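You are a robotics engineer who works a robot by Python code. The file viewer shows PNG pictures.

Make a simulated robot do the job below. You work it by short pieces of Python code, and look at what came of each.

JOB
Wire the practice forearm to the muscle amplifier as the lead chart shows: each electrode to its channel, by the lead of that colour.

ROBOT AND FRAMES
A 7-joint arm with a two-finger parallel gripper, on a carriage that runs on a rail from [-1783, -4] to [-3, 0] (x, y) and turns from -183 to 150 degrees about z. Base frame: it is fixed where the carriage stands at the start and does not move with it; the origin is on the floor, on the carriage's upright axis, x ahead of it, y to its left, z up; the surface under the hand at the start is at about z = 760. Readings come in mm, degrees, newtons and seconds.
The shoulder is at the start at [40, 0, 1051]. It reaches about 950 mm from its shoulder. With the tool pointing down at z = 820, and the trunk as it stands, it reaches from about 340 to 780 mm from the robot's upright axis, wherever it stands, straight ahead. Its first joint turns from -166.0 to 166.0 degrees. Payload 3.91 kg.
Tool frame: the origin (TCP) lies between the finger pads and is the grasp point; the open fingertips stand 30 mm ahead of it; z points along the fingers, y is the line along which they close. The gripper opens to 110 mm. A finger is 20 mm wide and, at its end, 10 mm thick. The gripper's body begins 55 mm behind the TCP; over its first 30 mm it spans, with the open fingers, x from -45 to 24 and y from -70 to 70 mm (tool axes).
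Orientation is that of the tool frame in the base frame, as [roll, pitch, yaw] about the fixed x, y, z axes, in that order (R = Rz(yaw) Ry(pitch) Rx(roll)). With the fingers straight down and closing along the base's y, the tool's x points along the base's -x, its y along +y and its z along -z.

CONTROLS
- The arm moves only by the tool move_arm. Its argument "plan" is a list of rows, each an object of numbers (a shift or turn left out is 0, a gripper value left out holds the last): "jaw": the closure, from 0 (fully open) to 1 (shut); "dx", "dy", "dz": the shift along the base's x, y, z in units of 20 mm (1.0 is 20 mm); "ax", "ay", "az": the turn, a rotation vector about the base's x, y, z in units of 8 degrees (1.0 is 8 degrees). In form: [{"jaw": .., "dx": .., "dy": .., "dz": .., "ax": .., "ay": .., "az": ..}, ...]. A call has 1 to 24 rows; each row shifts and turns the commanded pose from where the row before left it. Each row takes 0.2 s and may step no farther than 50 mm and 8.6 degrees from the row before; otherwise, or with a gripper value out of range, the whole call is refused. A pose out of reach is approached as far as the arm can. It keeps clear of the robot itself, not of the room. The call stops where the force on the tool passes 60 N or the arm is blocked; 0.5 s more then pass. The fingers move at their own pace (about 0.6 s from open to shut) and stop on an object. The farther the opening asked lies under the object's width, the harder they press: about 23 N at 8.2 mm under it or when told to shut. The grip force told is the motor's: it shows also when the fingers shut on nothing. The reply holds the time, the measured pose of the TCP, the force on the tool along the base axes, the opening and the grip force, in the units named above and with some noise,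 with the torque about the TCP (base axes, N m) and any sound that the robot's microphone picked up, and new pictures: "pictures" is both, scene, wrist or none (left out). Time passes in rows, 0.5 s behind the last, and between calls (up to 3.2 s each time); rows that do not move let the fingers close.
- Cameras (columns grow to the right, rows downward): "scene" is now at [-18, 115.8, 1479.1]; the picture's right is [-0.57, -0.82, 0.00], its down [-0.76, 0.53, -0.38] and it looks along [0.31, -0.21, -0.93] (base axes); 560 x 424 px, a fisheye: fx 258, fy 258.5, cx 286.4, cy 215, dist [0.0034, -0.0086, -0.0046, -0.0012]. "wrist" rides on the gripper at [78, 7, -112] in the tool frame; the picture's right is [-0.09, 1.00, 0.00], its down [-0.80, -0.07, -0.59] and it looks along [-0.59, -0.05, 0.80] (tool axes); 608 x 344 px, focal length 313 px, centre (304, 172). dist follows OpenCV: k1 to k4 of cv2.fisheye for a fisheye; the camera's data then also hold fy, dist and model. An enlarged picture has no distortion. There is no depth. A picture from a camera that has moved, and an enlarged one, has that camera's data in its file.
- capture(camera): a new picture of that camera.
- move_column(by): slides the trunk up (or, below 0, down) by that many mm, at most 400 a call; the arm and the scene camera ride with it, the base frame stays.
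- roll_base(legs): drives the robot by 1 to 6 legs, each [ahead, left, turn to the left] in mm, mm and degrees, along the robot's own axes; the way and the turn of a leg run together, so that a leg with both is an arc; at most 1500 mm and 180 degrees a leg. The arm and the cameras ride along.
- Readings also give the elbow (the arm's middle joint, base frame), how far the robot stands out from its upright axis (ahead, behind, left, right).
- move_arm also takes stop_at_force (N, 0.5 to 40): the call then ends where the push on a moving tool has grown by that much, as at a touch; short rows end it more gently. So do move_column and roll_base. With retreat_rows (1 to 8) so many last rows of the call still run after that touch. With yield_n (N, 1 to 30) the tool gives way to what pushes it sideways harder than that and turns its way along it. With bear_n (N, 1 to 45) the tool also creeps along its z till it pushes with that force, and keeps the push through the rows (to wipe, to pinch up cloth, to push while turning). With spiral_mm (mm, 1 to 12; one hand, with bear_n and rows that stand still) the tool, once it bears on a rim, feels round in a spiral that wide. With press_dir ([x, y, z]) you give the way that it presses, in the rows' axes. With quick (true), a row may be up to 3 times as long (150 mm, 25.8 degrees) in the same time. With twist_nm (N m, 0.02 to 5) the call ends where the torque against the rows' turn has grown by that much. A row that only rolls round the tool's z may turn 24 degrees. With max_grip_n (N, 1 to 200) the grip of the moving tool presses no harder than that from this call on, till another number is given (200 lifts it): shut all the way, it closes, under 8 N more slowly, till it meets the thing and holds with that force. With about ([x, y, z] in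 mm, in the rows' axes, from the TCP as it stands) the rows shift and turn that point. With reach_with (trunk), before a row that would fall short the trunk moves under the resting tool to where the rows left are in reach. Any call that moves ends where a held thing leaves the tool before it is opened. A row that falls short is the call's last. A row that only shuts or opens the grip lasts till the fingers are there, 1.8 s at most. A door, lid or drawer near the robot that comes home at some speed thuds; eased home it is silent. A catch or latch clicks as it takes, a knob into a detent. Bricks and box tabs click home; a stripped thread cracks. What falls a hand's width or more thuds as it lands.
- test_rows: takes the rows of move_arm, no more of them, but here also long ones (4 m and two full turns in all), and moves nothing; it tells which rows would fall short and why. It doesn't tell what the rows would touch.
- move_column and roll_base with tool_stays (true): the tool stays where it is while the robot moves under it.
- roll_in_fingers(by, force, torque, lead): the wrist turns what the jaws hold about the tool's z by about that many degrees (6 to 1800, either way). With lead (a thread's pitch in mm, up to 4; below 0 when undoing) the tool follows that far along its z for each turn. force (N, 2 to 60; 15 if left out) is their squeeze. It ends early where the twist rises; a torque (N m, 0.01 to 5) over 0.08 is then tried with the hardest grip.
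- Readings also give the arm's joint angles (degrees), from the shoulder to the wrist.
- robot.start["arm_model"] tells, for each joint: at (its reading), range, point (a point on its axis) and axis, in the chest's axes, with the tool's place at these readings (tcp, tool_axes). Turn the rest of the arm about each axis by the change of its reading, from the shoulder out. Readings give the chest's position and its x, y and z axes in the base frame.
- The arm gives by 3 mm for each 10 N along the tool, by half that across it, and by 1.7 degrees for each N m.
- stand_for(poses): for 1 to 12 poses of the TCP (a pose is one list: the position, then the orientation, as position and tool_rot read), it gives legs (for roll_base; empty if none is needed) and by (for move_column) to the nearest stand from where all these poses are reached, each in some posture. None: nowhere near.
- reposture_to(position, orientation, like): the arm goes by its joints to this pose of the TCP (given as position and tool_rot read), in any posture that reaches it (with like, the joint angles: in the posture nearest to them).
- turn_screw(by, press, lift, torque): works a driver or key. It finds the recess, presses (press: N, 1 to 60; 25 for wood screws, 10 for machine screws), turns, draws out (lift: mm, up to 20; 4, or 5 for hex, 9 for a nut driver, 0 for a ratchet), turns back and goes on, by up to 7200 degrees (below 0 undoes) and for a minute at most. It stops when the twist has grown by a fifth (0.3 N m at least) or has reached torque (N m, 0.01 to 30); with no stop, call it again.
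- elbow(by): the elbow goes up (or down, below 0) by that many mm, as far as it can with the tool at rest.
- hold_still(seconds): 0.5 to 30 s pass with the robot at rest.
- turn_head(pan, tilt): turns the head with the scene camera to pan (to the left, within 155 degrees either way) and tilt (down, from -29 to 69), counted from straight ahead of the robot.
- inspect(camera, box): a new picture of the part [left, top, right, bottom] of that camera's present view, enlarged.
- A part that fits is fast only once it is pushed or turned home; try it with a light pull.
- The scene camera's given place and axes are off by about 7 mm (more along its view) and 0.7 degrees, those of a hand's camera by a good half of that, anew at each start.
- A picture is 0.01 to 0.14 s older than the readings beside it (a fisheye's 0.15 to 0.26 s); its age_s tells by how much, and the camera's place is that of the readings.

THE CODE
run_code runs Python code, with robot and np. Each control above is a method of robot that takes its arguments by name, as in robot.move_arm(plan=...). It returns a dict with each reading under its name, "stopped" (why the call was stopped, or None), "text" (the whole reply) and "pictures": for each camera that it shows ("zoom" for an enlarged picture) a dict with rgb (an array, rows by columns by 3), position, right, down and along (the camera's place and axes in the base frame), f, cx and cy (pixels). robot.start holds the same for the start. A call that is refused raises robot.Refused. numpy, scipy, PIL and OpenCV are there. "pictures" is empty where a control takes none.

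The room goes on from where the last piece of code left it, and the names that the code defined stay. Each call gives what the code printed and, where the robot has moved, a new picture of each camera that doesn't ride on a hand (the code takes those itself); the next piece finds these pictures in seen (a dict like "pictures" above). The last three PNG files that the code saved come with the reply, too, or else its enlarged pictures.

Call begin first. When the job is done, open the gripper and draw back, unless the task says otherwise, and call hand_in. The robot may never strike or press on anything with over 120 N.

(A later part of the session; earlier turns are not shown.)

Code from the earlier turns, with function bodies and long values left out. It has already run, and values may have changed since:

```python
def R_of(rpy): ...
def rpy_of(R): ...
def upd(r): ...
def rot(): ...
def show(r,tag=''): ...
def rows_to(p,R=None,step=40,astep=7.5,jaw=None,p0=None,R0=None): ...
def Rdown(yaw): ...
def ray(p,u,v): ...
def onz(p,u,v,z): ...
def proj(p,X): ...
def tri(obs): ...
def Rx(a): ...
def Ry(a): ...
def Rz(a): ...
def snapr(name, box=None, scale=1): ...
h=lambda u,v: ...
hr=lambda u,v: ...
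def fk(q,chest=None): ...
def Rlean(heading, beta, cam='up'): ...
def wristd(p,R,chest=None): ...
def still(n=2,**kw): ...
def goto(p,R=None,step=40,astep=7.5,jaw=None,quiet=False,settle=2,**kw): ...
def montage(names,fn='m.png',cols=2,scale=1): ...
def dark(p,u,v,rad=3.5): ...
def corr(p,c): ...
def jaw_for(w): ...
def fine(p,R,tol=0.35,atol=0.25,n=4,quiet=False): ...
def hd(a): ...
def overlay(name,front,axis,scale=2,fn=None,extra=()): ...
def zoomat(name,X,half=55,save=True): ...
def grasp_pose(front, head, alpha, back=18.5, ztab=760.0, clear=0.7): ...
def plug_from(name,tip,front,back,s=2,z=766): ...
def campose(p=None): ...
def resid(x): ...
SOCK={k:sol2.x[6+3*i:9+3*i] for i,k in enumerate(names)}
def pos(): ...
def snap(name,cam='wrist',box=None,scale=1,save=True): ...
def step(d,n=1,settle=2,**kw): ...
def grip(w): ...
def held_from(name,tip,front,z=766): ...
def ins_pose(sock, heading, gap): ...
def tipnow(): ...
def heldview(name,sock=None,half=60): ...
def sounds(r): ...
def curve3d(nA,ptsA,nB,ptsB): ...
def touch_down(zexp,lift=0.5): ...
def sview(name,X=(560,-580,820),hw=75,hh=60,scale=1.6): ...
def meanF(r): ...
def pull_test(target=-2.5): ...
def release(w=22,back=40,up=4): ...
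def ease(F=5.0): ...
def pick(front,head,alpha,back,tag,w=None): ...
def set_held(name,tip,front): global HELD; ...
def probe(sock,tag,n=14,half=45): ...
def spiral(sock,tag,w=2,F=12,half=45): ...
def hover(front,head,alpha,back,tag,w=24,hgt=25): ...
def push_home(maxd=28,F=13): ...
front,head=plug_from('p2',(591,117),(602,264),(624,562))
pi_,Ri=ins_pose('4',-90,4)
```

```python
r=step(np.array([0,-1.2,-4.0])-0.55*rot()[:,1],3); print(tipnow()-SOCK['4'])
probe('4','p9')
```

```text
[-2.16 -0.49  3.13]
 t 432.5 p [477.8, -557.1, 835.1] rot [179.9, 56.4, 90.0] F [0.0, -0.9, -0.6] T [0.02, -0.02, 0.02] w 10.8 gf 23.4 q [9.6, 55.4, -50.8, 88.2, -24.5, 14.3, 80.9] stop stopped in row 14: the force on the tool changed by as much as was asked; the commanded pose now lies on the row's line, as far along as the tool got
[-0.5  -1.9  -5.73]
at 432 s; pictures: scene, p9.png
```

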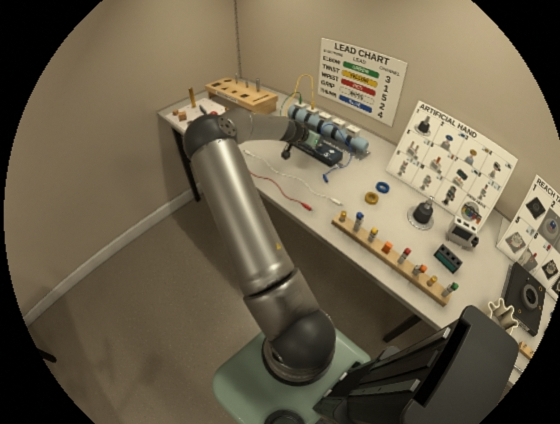

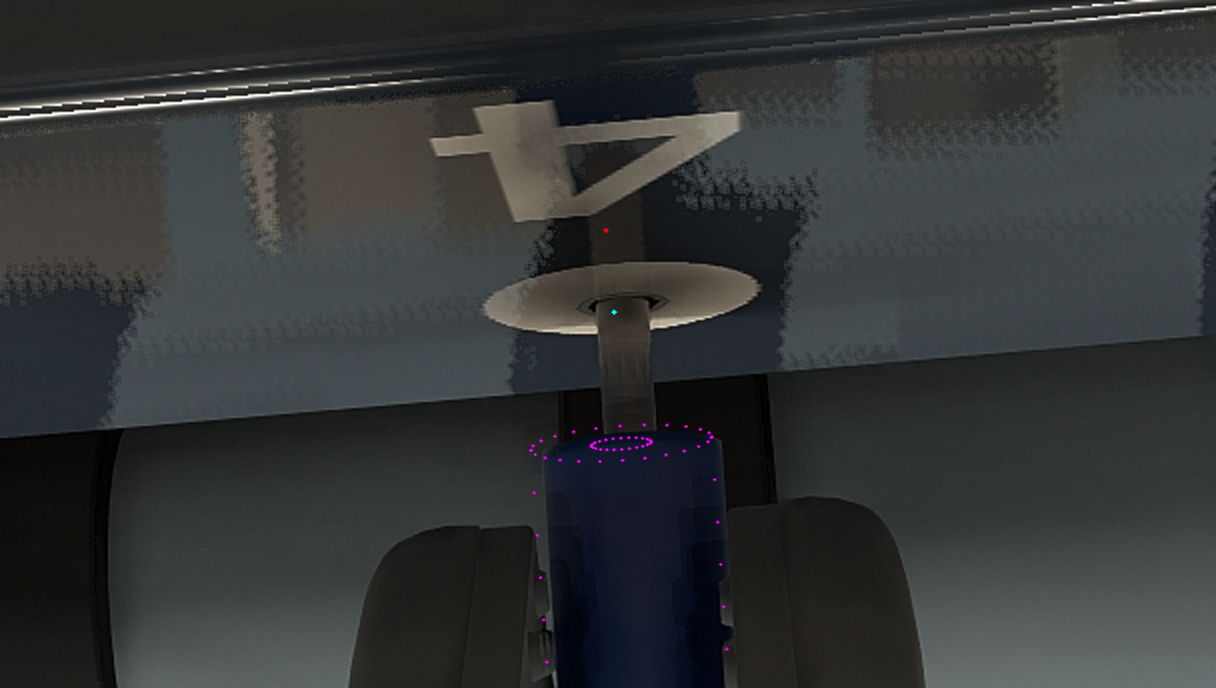

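```python
ok=push_home(); print(ok)
heldview('p10','4',half=45);
```

```text
push -0.9 [ 1.58 -1.84  2.56] [] False
  push -3.7 [ 1.83 -2.26  3.62] [] False
  push -4.5 [ 0.62 -0.66  5.64] [] False
  push -8.3 [ 0.71 -2.15  7.11] [] False
  push -10.6 [ 1.78 -2.69  8.33] ['heard: snap'] False
  push -11.0 [ 1.06 -2.54 14.21] [] False
True
at 444 s; pictures: scene, p10.png
```

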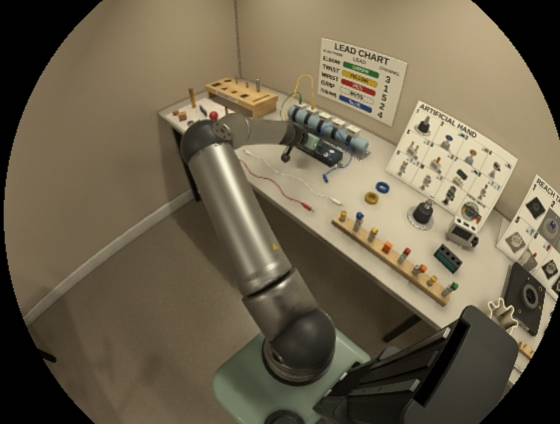

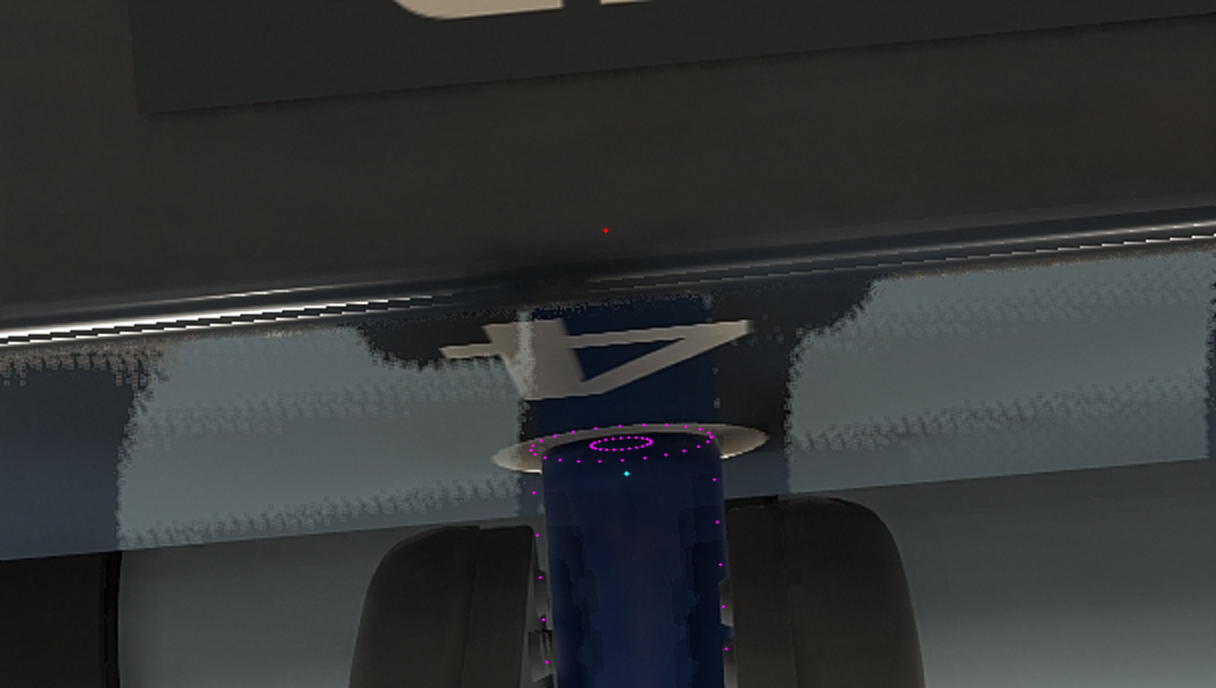

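```python
ease()
release(back=40,up=-6)
zoomat('p11',SOCK['4']+[0,0,12],half=35,save=False)
r=goto(pos()+[0,60,40],rot(),step=12)
sview('s1',X=(470,-560,830))
r=goto([430,-430,930],Rlean(-100,28,'low'),step=15,astep=5,jaw=0)
snap('p12',save=False)
r=goto([340,-430,930],Rlean(-70,25,'low'),step=15,astep=5)
snap('p13',save=False)
montage(['p12','p13','p11'],cols=1,scale=1.5)
```

```text
eased to [ 1.75 -2.56  6.38]
grip t 448.0 p [478.7, -555.7, 825.5] rot [179.9, 56.9, 89.9] F [-0.5, -0.1, 0.0] T [0.0, 0.02, 0.0] w 21.7 gf 0.2 q [8.8, 57.3, -52.0, 88.4, -23.8, 13.4, 82.1] stop None
 t 449.5 p [477.9, -521.7, 838.8] rot [-179.6, 56.5, 90.4] F [0.0, -0.1, 0.9] T [0.03, -0.03, -0.02] w 21.7 gf 0.1 q [3.2, 54.7, -54.5, 93.5, -23.7, 14.0, 82.6] stop None
['mean force: [0.45, 0.02, 0.12]']
 t 451.4 p [477.6, -462.2, 878.5] rot [-179.6, 56.5, 90.4] F [0.2, 0.4, -0.1] T [0.03, 0.0, 0.0] w 21.7 gf 0.0 q [-7.3, 49.0, -59.6, 100.5, -24.1, 17.4, 82.8] stop None
 t 453.5 p [429.7, -430.6, 930.8] rot [179.8, 28.1, 79.6] F [-0.2, 0.6, -0.3] T [0.02, -0.01, 0.05] w 110.0 gf 0.1 q [11.4, 28.6, -38.4, 93.3, -7.8, 47.6, 61.1] stop None
 t 455.4 p [341.4, -429.3, 929.4] rot [-180.0, 25.0, 110.1] F [-1.1, -0.9, -0.4] T [0.0, -0.02, 0.0] w 110.0 gf 0.1 q [28.2, 13.4, -27.4, 110.2, -1.1, 33.8, 17.0] stop None
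at 455 s; pictures: scene, s1.png, m.png
```

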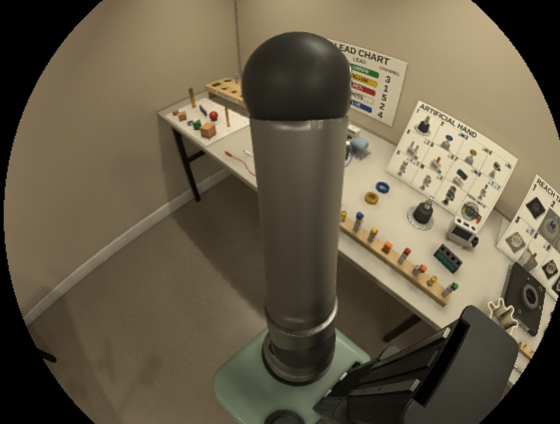

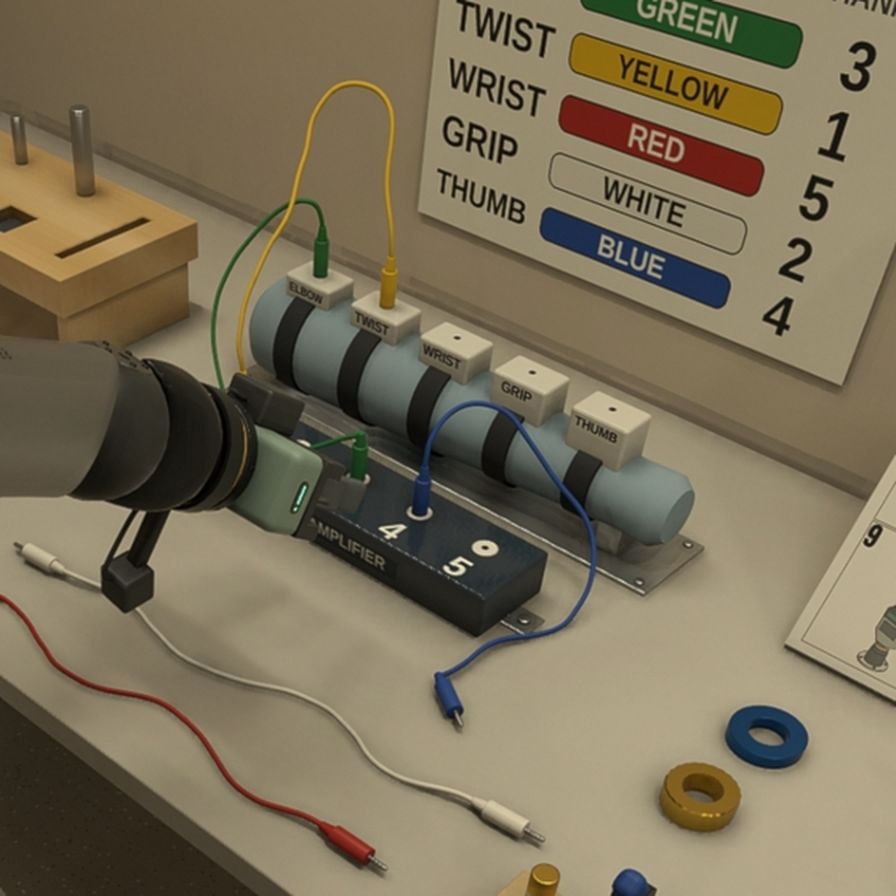

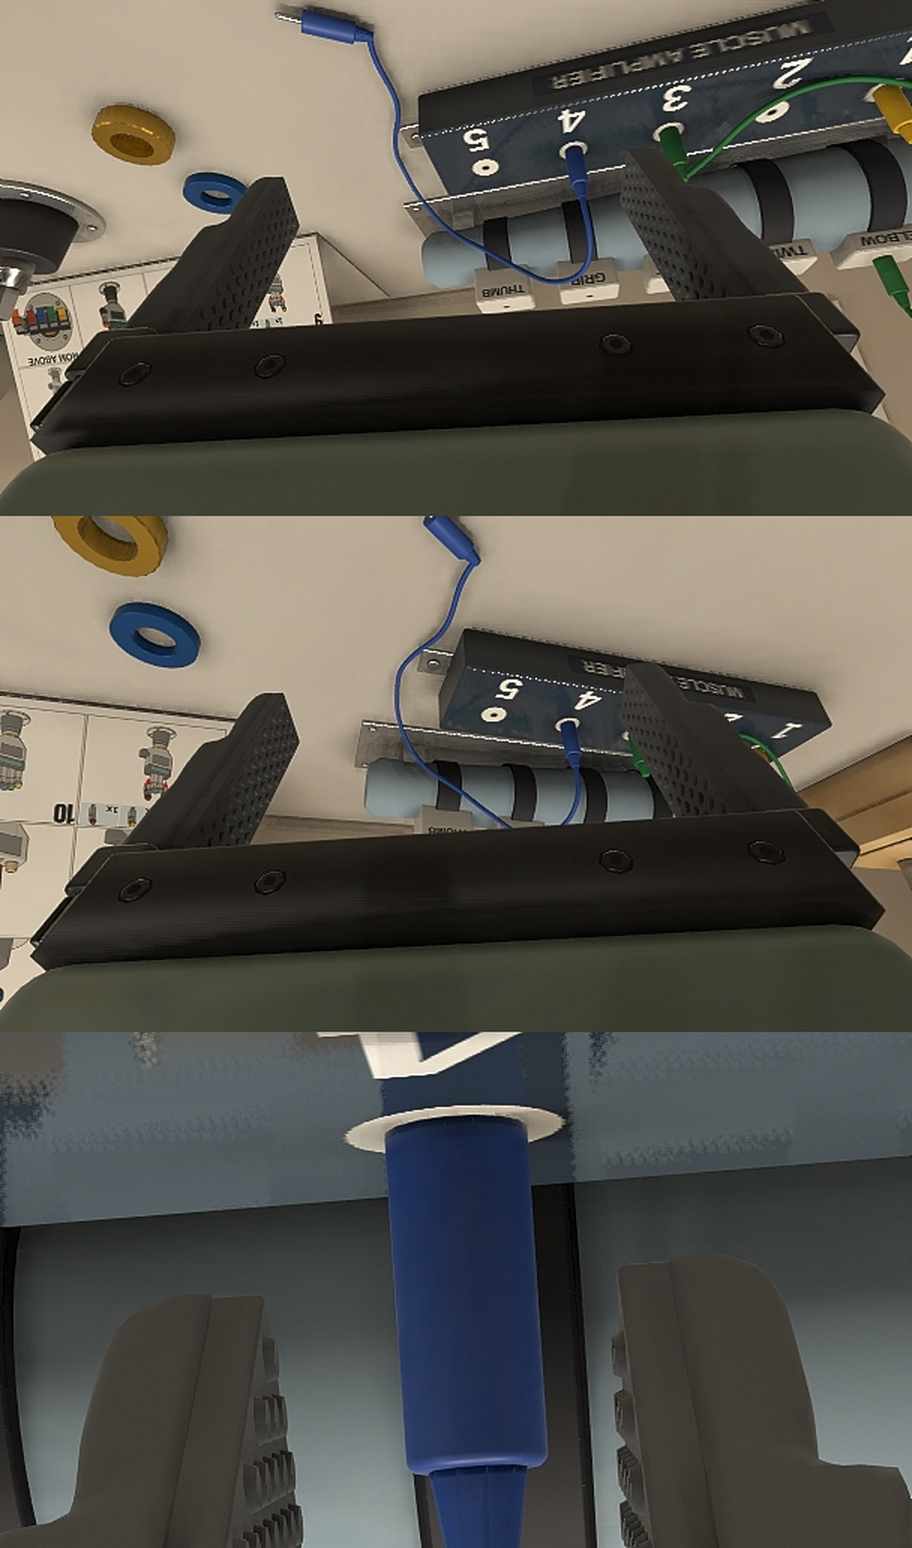

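```python
r=goto([470,-370,960],Rlean(-115,0,'low'),step=30,astep=8,jaw=jaw_for(30))
r=goto([560,-360,940],Rlean(3,10,'up'),step=30,astep=8)
front=np.array([679,-371,766]); head=3
pg,Rg=grasp_pose(front,head,30,back=20); print(pg,wristd(pg,Rg))
r=goto(pg+[-10,0,55],Rg,step=25,astep=6)
snap('q1',scale=2);
```

```text
t 457.2 p [468.0, -371.3, 960.7] rot [-179.9, 0.2, 65.0] F [-0.1, -0.6, 0.2] T [0.05, 0.04, -0.01] w 29.5 gf 0.1 q [21.6, 30.3, -29.2, 78.7, 14.5, 74.8, 63.8] stop None
 t 459.3 p [561.3, -362.6, 939.1] rot [180.0, -10.2, 3.0] F [0.3, 1.0, 0.0] T [0.0, 0.0, 0.02] w 29.5 gf 0.0 q [15.6, 39.3, -36.8, 70.7, 31.6, 71.3, 123.4] stop None
[ 649.64 -372.54  791.68] 633.8932749413358
 t 460.8 p [637.9, -372.9, 848.4] rot [179.9, -30.0, 3.1] F [0.4, 0.3, 0.1] T [0.0, -0.04, -0.03] w 29.5 gf 0.1 q [22.9, 45.6, -24.6, 74.9, 51.2, 48.8, 109.3] stop None
at 461 s; pictures: scene, q1.png
```

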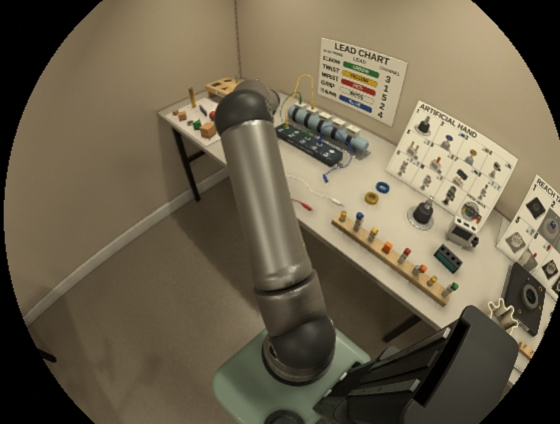

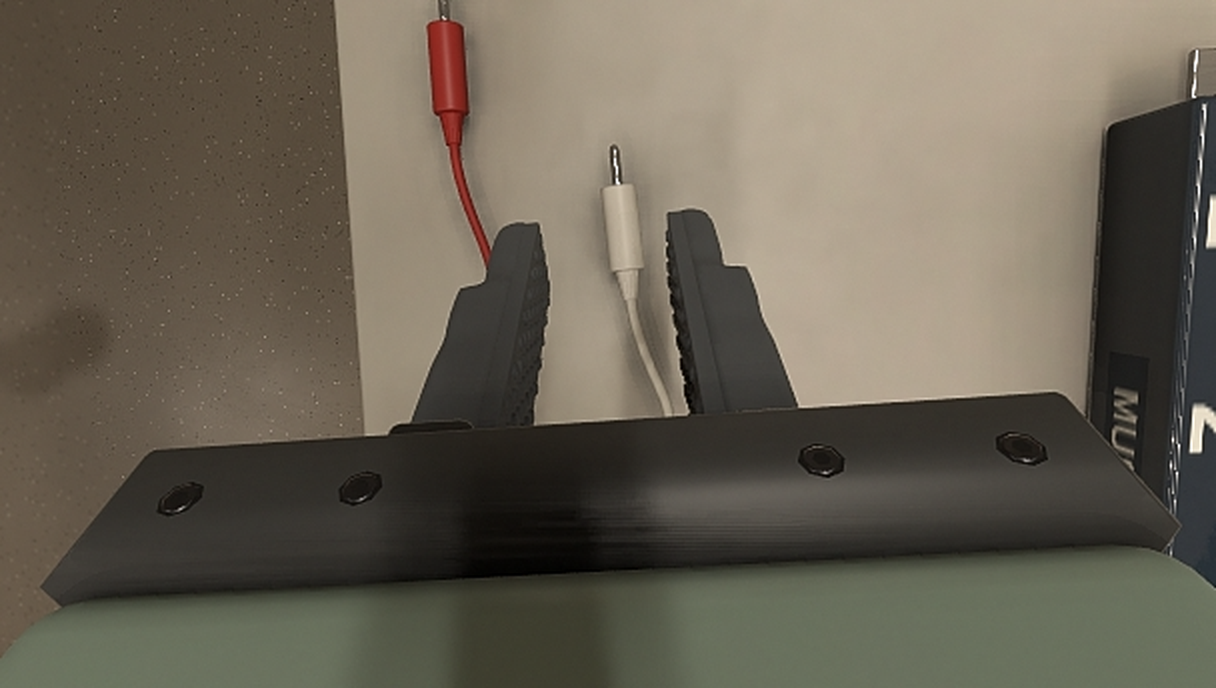

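```python
front,head=plug_from('q1',(614,144),(618,186),(626,269))
hover(front,head,32,20.5,'q2')
```

```text
front [ 677.18 -374.85  766.  ] head 4.4 pin 13.9 body 28.0
grasp [ 646.76 -377.18  791.44] wrist 631.0893100532086
 t 461.9 p [648.3, -375.4, 815.8] rot [-179.8, -31.8, 3.9] F [-0.2, 0.0, 0.5] T [-0.01, 0.02, -0.01] w 23.8 gf 0.1 q [24.9, 48.7, -21.6, 74.3, 54.4, 46.1, 105.0] stop None
at 462 s; pictures: scene, q2.png
```

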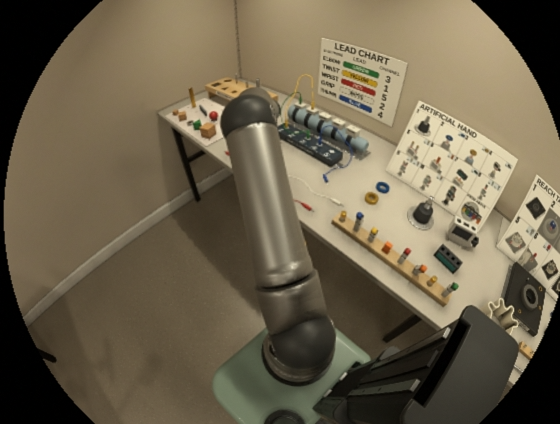

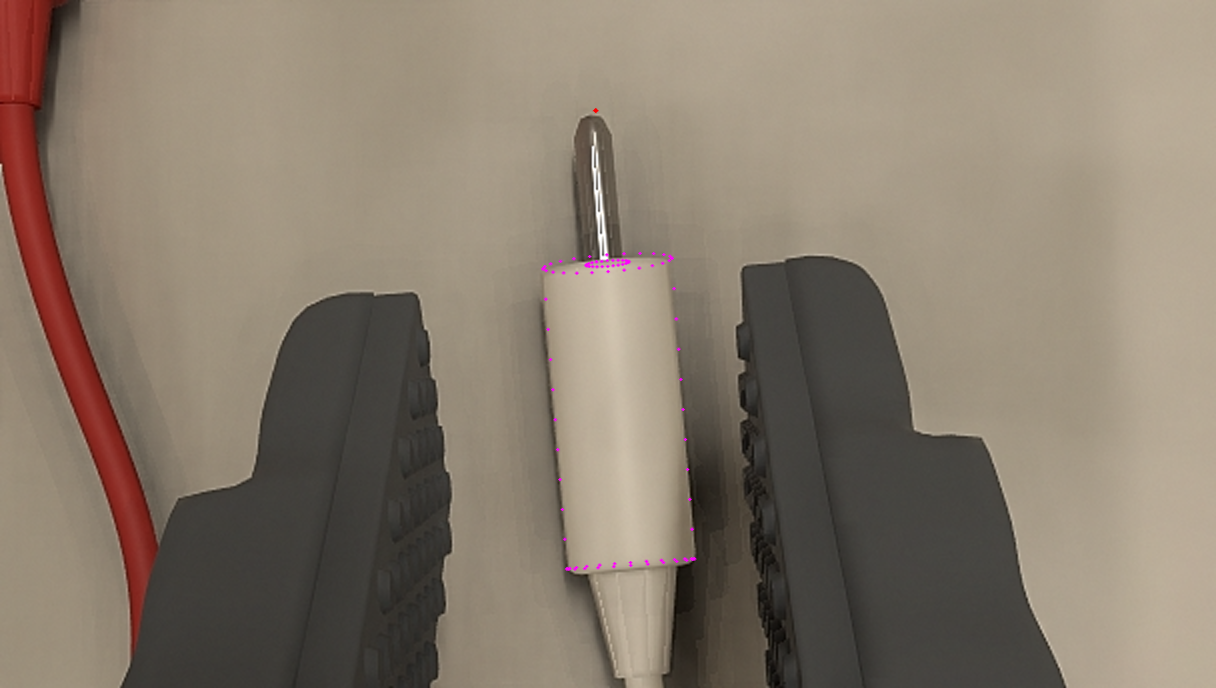

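```python
front,head=plug_from('q2',(592,116),(605,267),(631,567))
pick(front,head,32,20.5,'q3')
```

```text
front [ 676.89 -374.62  766.  ] head 4.9 pin 13.8 body 28.0
touch at -0.2 from expected; F [1.2, 0.1, 1.3] True
grip t 467.4 p [646.7, -377.4, 791.4] rot [179.9, -32.1, 5.2] F [0.1, 0.2, 0.4] T [-0.04, 0.02, 0.01] w 10.7 gf 23.6 q [26.1, 50.2, -19.7, 75.3, 56.0, 43.9, 101.2] stop None
 t 468.7 p [647.1, -377.2, 811.4] rot [179.9, -32.1, 5.2] F [-0.4, 0.1, 0.7] T [0.03, -0.01, 0.02] w 10.7 gf 23.0 q [25.7, 48.9, -20.8, 74.6, 54.7, 45.7, 103.1] stop None
at 469 s; pictures: scene, m.png
```

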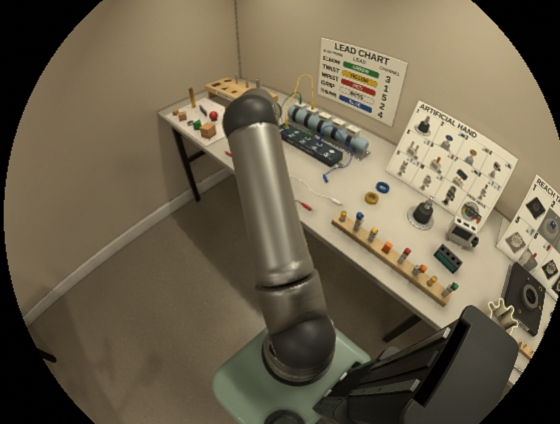

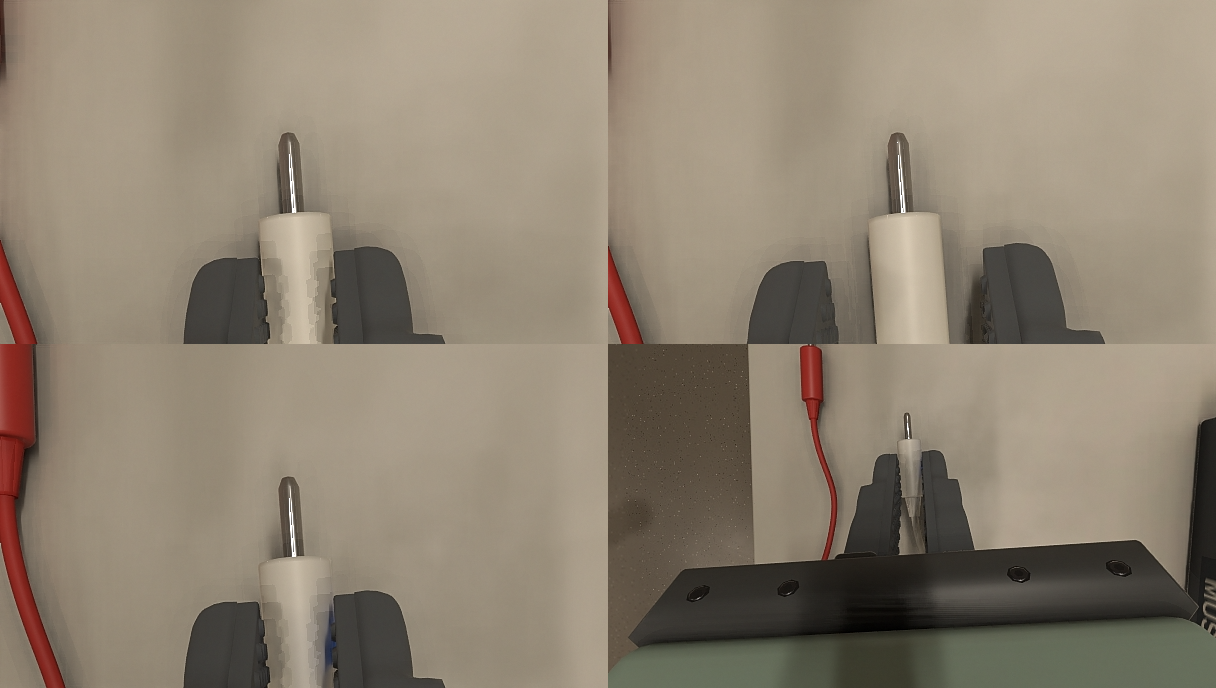

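```python
set_held('q3b',(288,132),(295,217))
pi_,Ri=ins_pose('2',-98,4); print(pi_,wristd(pi_,Ri))
r=goto([590,-390,860],Rlean(10,22,'up'),step=15,astep=5)
r=goto([550,-410,880],Rlean(80,0,'up'),step=15,astep=5)
r=goto([575,-480,890],Rlean(-98,40,'low'),step=15,astep=5)
snap('q4',save=False)
r=goto(pi_+[0,15,32],Ri,step=12,astep=5)
r=goto(pi_+[0,0,18],Ri,step=8,astep=5)
snap('q5',save=False)
montage(['q4','q5'],cols=1,scale=1.6); sview('s1',X=(470,-540,820))
r=goto(pi_+[0,0,3]-0.9*Ri[:,1]+0.7*hd(-98),Ri,step=4); print(tipnow()-SOCK['2'])
heldview('q6','2',half=45);
```

```text
tip in tool [24.32  0.38 45.76] front [12.56  0.51 38.38] axis [0.85 0.   0.53] seen axis [ 0.85 -0.01  0.53]
[ 602.29 -553.97  846.46] 699.998385419853
 t 470.4 p [590.8, -390.3, 860.6] rot [179.8, -22.2, 9.9] F [-0.2, 0.7, 0.5] T [0.0, 0.01, -0.01] w 10.7 gf 22.9 q [24.6, 44.3, -27.0, 73.7, 43.4, 58.1, 106.3] stop None
 t 474.1 p [549.7, -410.2, 881.0] rot [-179.7, 0.1, 80.1] F [0.1, -0.9, -0.9] T [0.01, -0.03, 0.03] w 10.7 gf 22.9 q [27.5, 47.4, -22.6, 60.5, 16.8, 75.2, 52.3] stop None
 t 476.2 p [575.8, -480.1, 888.7] rot [179.7, 39.7, 82.1] F [-0.1, 0.4, -0.3] T [-0.03, 0.01, 0.0] w 10.7 gf 23.1 q [12.3, 53.2, -40.9, 63.9, -4.1, 50.8, 65.8] stop None
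 t 478.0 p [601.4, -539.7, 876.7] rot [-180.0, 57.8, 81.7] F [-0.2, 0.2, -1.1] T [0.01, -0.02, 0.04] w 10.7 gf 23.4 q [12.3, 66.6, -50.9, 53.0, -10.7, 46.7, 76.7] stop None
 t 479.2 p [602.4, -551.3, 865.1] rot [-179.5, 58.1, 82.6] F [0.4, 0.0, -0.2] T [-0.04, -0.03, 0.01] w 10.7 gf 22.7 q [14.2, 68.6, -50.5, 50.2, -10.5, 46.4, 76.4] stop None
 t 480.7 p [602.6, -555.7, 849.5] rot [179.9, 57.7, 82.1] F [-0.3, -0.7, -0.1] T [-0.02, 0.02, -0.01] w 10.7 gf 22.8 q [14.4, 69.6, -50.3, 50.8, -10.2, 45.1, 77.3] stop None
[ 0.04 -0.8   7.15]
at 481 s; pictures: scene, m.png, s1.png, q6.png
```

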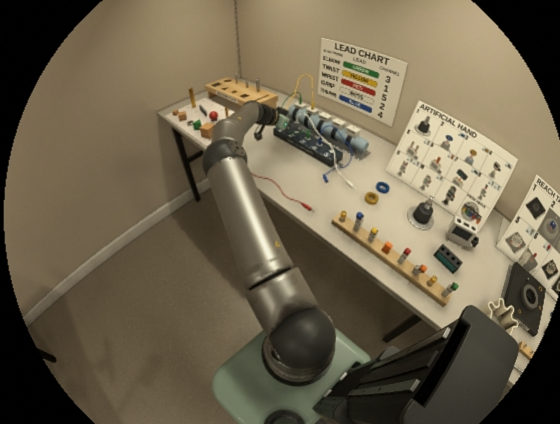

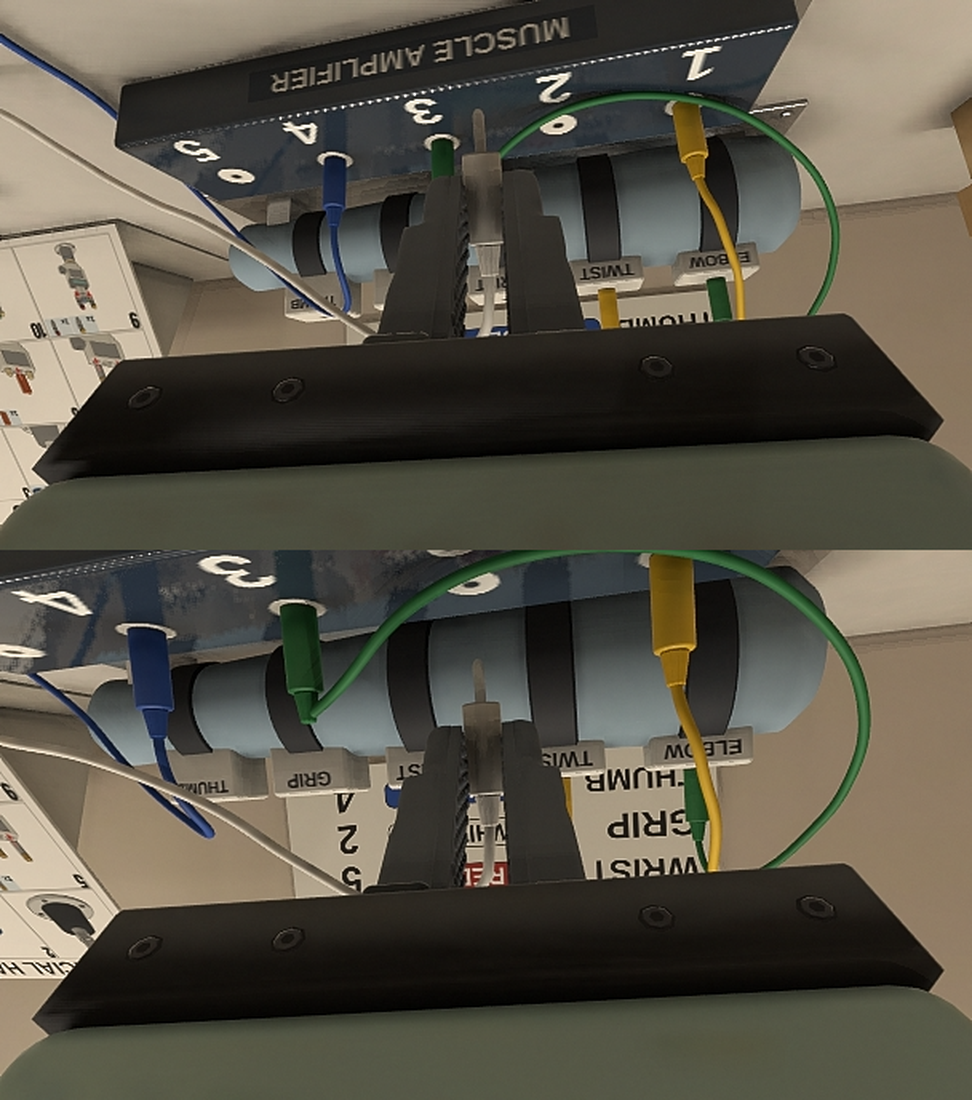

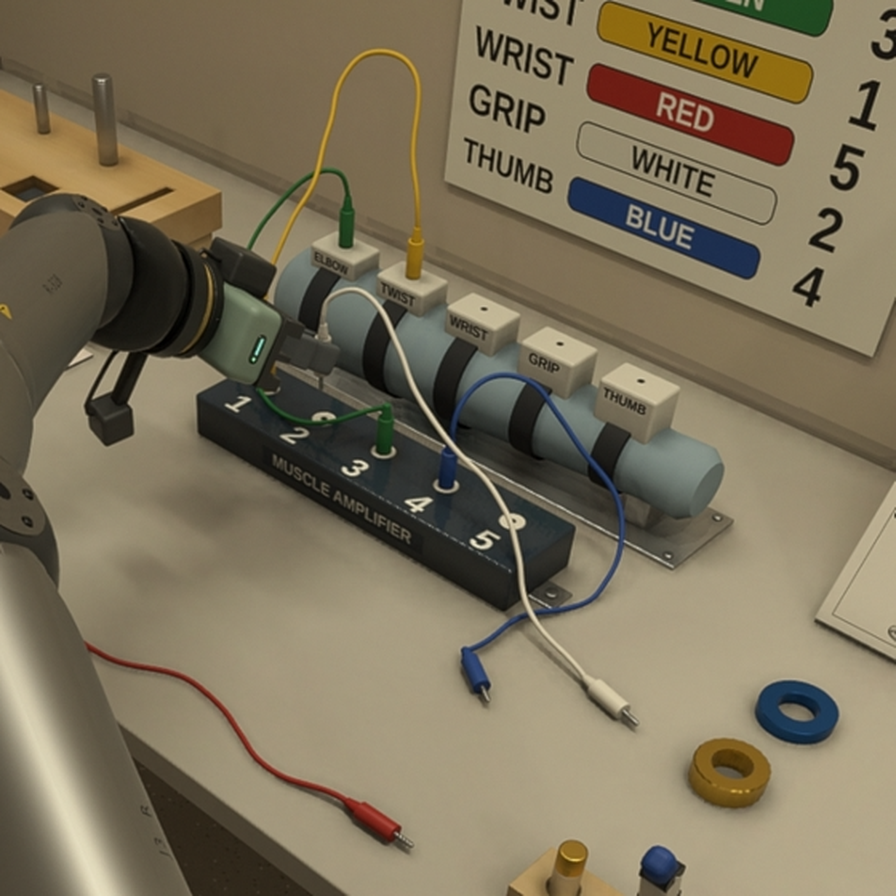

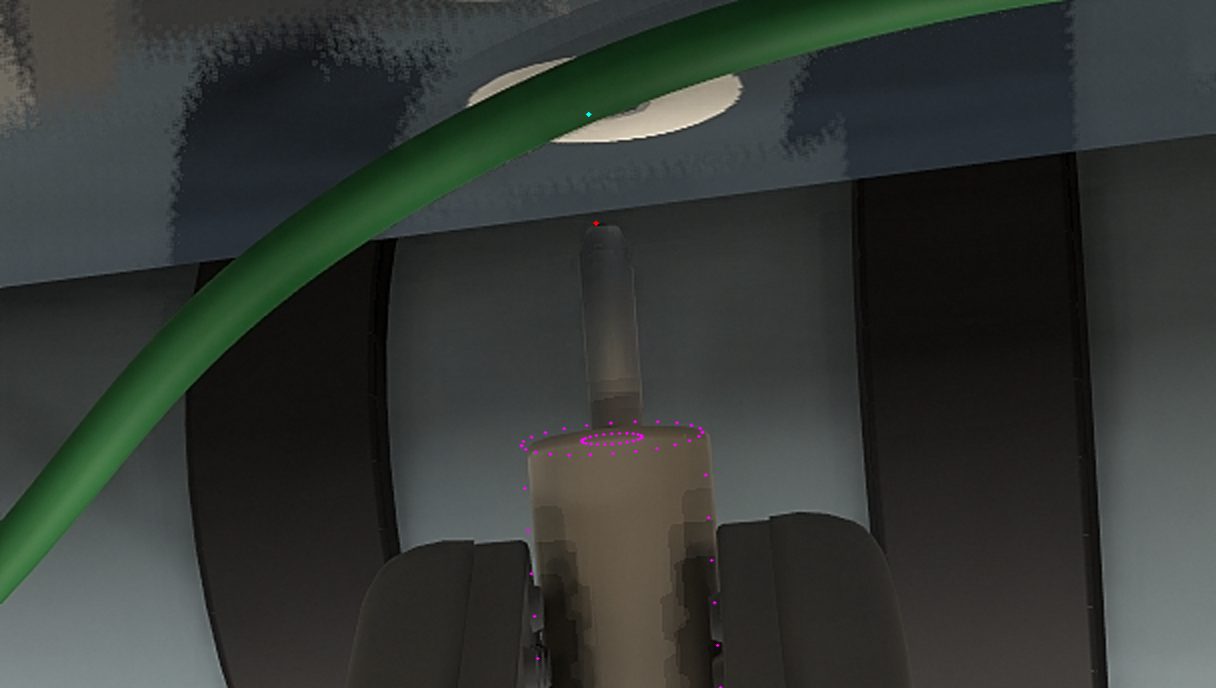

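```python
r=step(np.array([0,0,-4.0])+0.65*rot()[:,1],3); print(tipnow()-SOCK['2'])
probe('2','q7')
```

```text
[-0.22 -1.33  3.22]
 t 484.3 p [601.9, -556.7, 839.4] rot [179.9, 57.8, 82.1] F [0.2, -1.0, 0.3] T [-0.09, -0.02, 0.01] w 10.7 gf 22.7 q [14.4, 70.4, -50.4, 50.9, -10.2, 44.5, 78.0] stop stopped in row 10: the force on the tool changed by as much as was asked; the commanded pose now lies on the row's line, as far along as the tool got
[-0.18 -1.8  -2.45]
at 484 s; pictures: scene, q7.png
```

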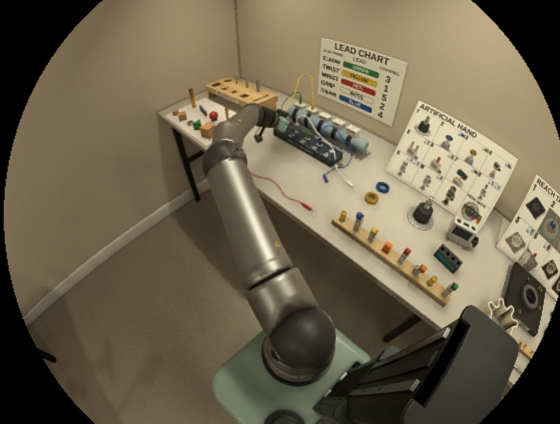

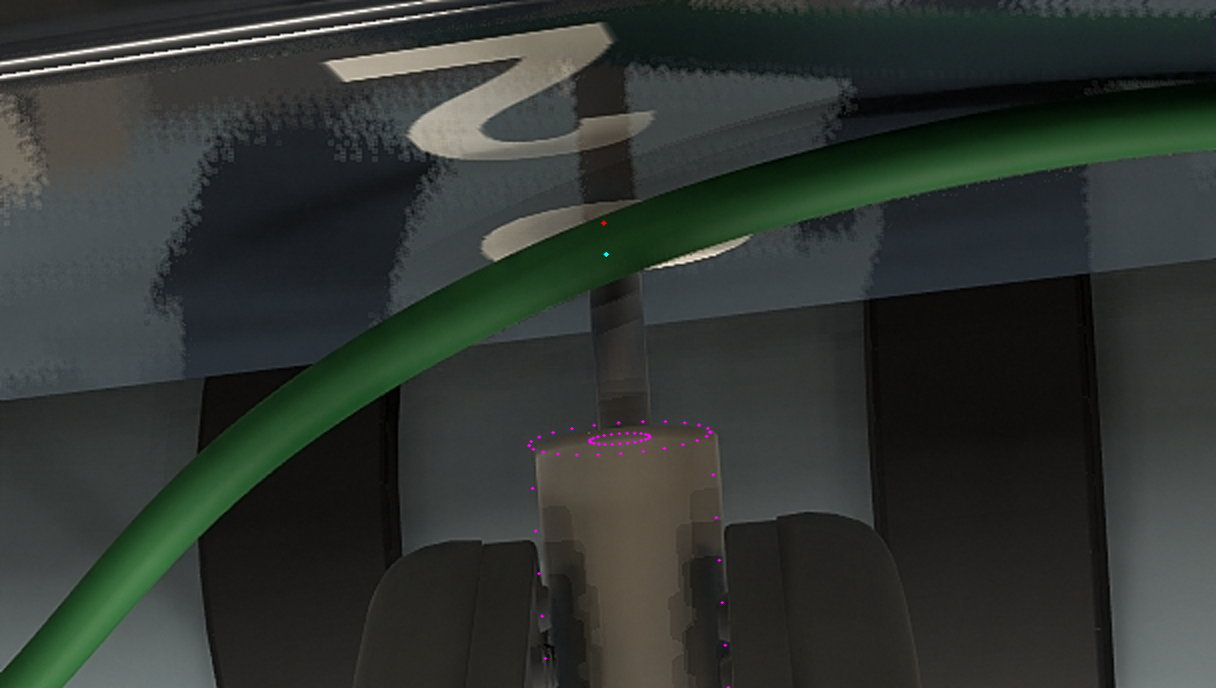

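```python
r=step(0.4*rot()[:,1],1)
ok=push_home(maxd=9,F=10); print(ok)
heldview('q8','2',half=45);
```

```text
push -0.9 [ 0.58 -1.22  3.76] [] False
  push -5.2 [-0.45 -0.75  3.1 ] [] False
  push -7.5 [ 0.91 -0.16  4.87] [] False
False
at 491 s; pictures: scene, q8.png
```

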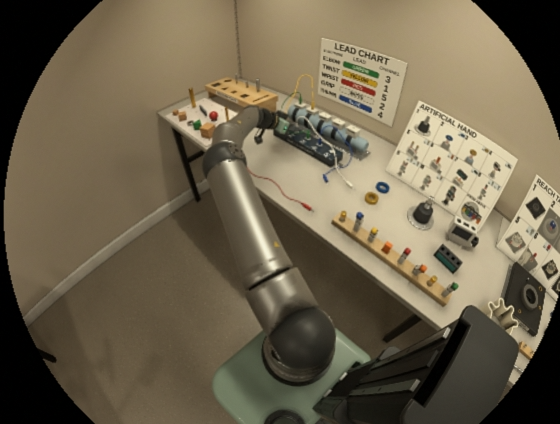

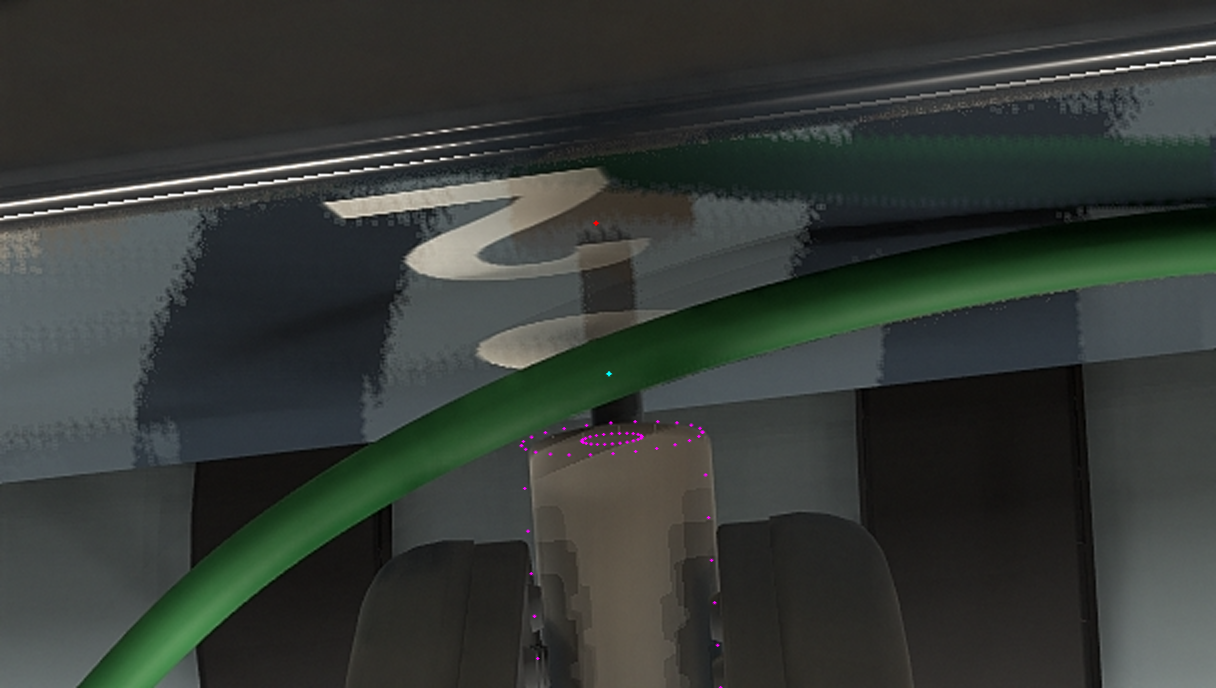

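```python
ok=push_home(maxd=18,F=12); print(ok)
heldview('q9','2',half=45)
if ok:
    ease(); release(back=35,up=4)
    r=goto(pos()+[0,5,22],Rlean(-98,48,'low'),step=10,astep=5)
    zoomat('q10',SOCK['2']+[0,0,12],half=35)
    r=goto(pos()+[0,70,30],rot(),step=12)
    sview('s1',X=(470,-560,830))
```

```text
push -1.5 [-0.35 -0.57  7.62] [] False
  push -3.0 [-0.09 -1.06 10.3 ] [] False
  push -6.0 [-0.45 -1.16  9.57] ['heard: snap'] False
  push -7.9 [-0.71 -1.91 12.14] [] False
True
eased to [ 0.54 -4.56  6.22]
grip t 503.1 p [601.4, -556.3, 824.6] rot [179.6, 58.4, 81.9] F [0.4, 0.0, 0.3] T [0.01, -0.03, 0.02] w 22.5 gf 0.1 q [14.1, 71.9, -50.9, 51.4, -10.4, 43.2, 79.6] stop None
 t 504.7 p [605.8, -525.0, 844.4] rot [179.2, 57.9, 81.0] F [-0.2, 0.4, -0.2] T [-0.03, 0.0, -0.02] w 22.5 gf 0.0 q [9.9, 68.8, -51.7, 55.9, -10.6, 44.2, 80.3] stop None
['mean force: [-0.1, -0.08, 0.07]']
 t 505.9 p [605.4, -521.7, 865.9] rot [-179.8, 47.8, 82.3] F [0.2, -0.4, -0.6] T [-0.02, 0.0, 0.0] w 22.5 gf 0.1 q [15.2, 63.7, -43.8, 51.1, -6.2, 51.5, 70.3] stop None
 t 507.7 p [606.8, -449.4, 897.6] rot [-179.8, 48.0, 82.3] F [0.1, 0.0, 0.4] T [0.0, -0.01, -0.03] w 22.5 gf 0.1 q [4.8, 56.8, -46.9, 63.0, -8.4, 51.1, 73.7] stop None
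at 508 s; pictures: scene, q9.png, q10.png, s1.png
```

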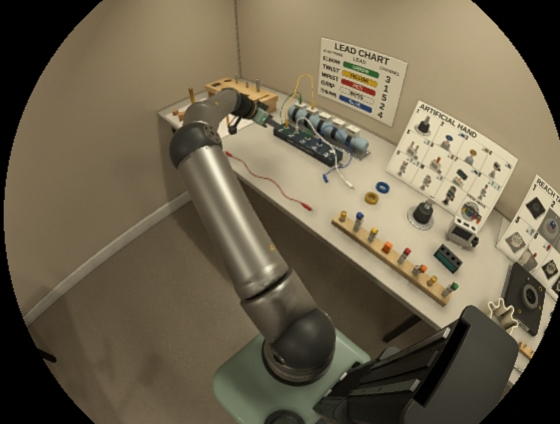

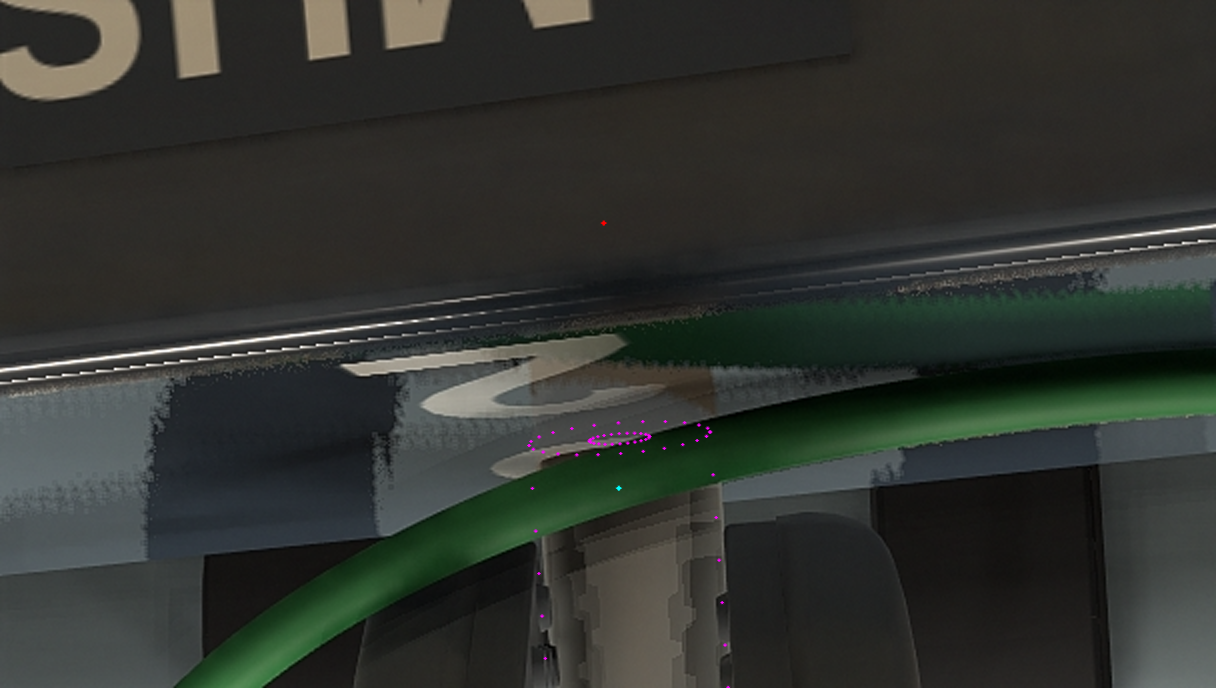

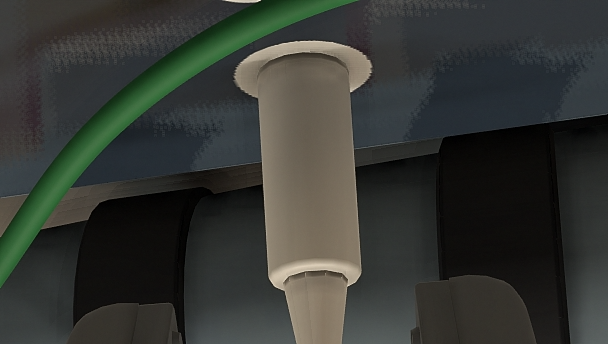

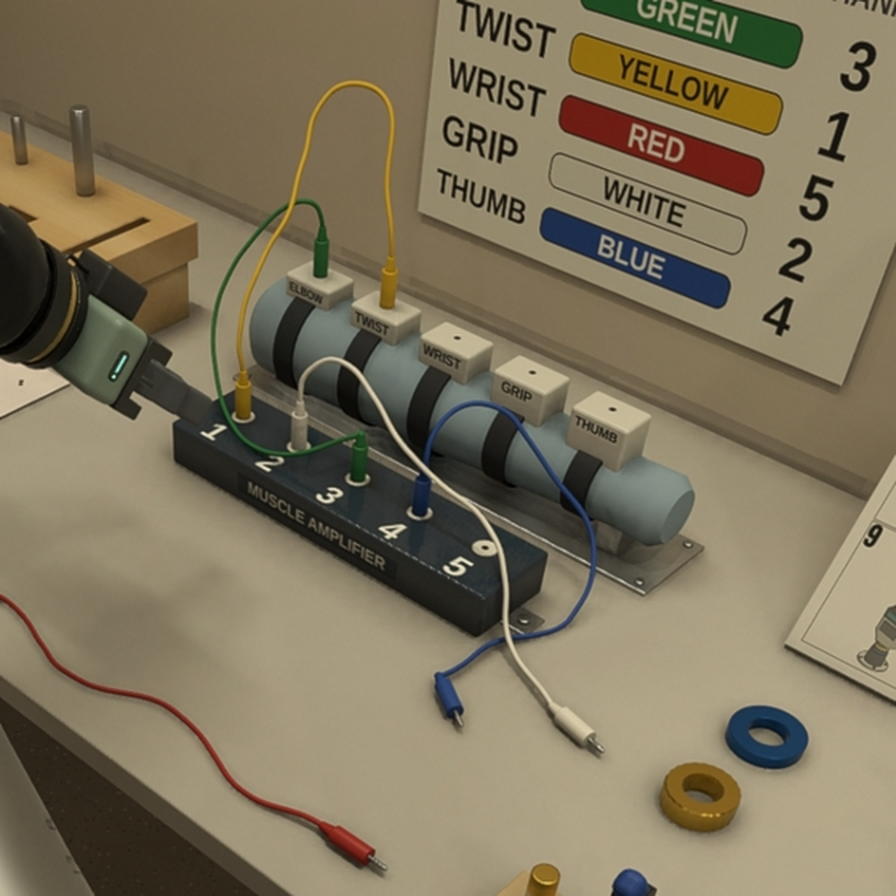

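```python
r=goto([500,-380,950],Rlean(-70,20,'low'),step=25,astep=7,jaw=jaw_for(30))
r=goto([380,-330,930],Rlean(0,0,'low'),step=25,astep=7)
front=np.array([295,-323,766]); head=180
pg,Rg=grasp_pose(front,head,36,back=20); print(pg,wristd(pg,Rg))
r=goto(pg+[5,0,60],Rg,step=20,astep=6)
snap('r1',scale=2);
```

```text
t 509.6 p [498.2, -382.6, 948.1] rot [-180.0, 20.2, 109.8] F [0.2, 0.4, -0.5] T [0.01, -0.01, -0.01] w 30.4 gf 0.1 q [16.8, 26.1, -26.4, 88.4, 1.4, 50.5, 30.2] stop None
 t 512.3 p [379.8, -329.6, 930.4] rot [179.9, 0.1, -179.6] F [0.2, 0.0, 0.2] T [0.03, -0.01, 0.01] w 30.4 gf 0.1 q [34.7, 15.5, -11.4, 102.2, 3.5, 62.6, -47.7] stop None
[ 326.27 -323.    790.85] 520.0832270554915
 t 514.3 p [331.4, -323.0, 852.5] rot [-179.8, -36.3, 179.7] F [-0.6, 0.6, 0.4] T [0.0, -0.03, -0.04] w 30.4 gf 0.1 q [26.3, 31.2, -15.4, 99.9, -15.5, 78.5, -34.4] stop None
at 514 s; pictures: scene, r1.png
```

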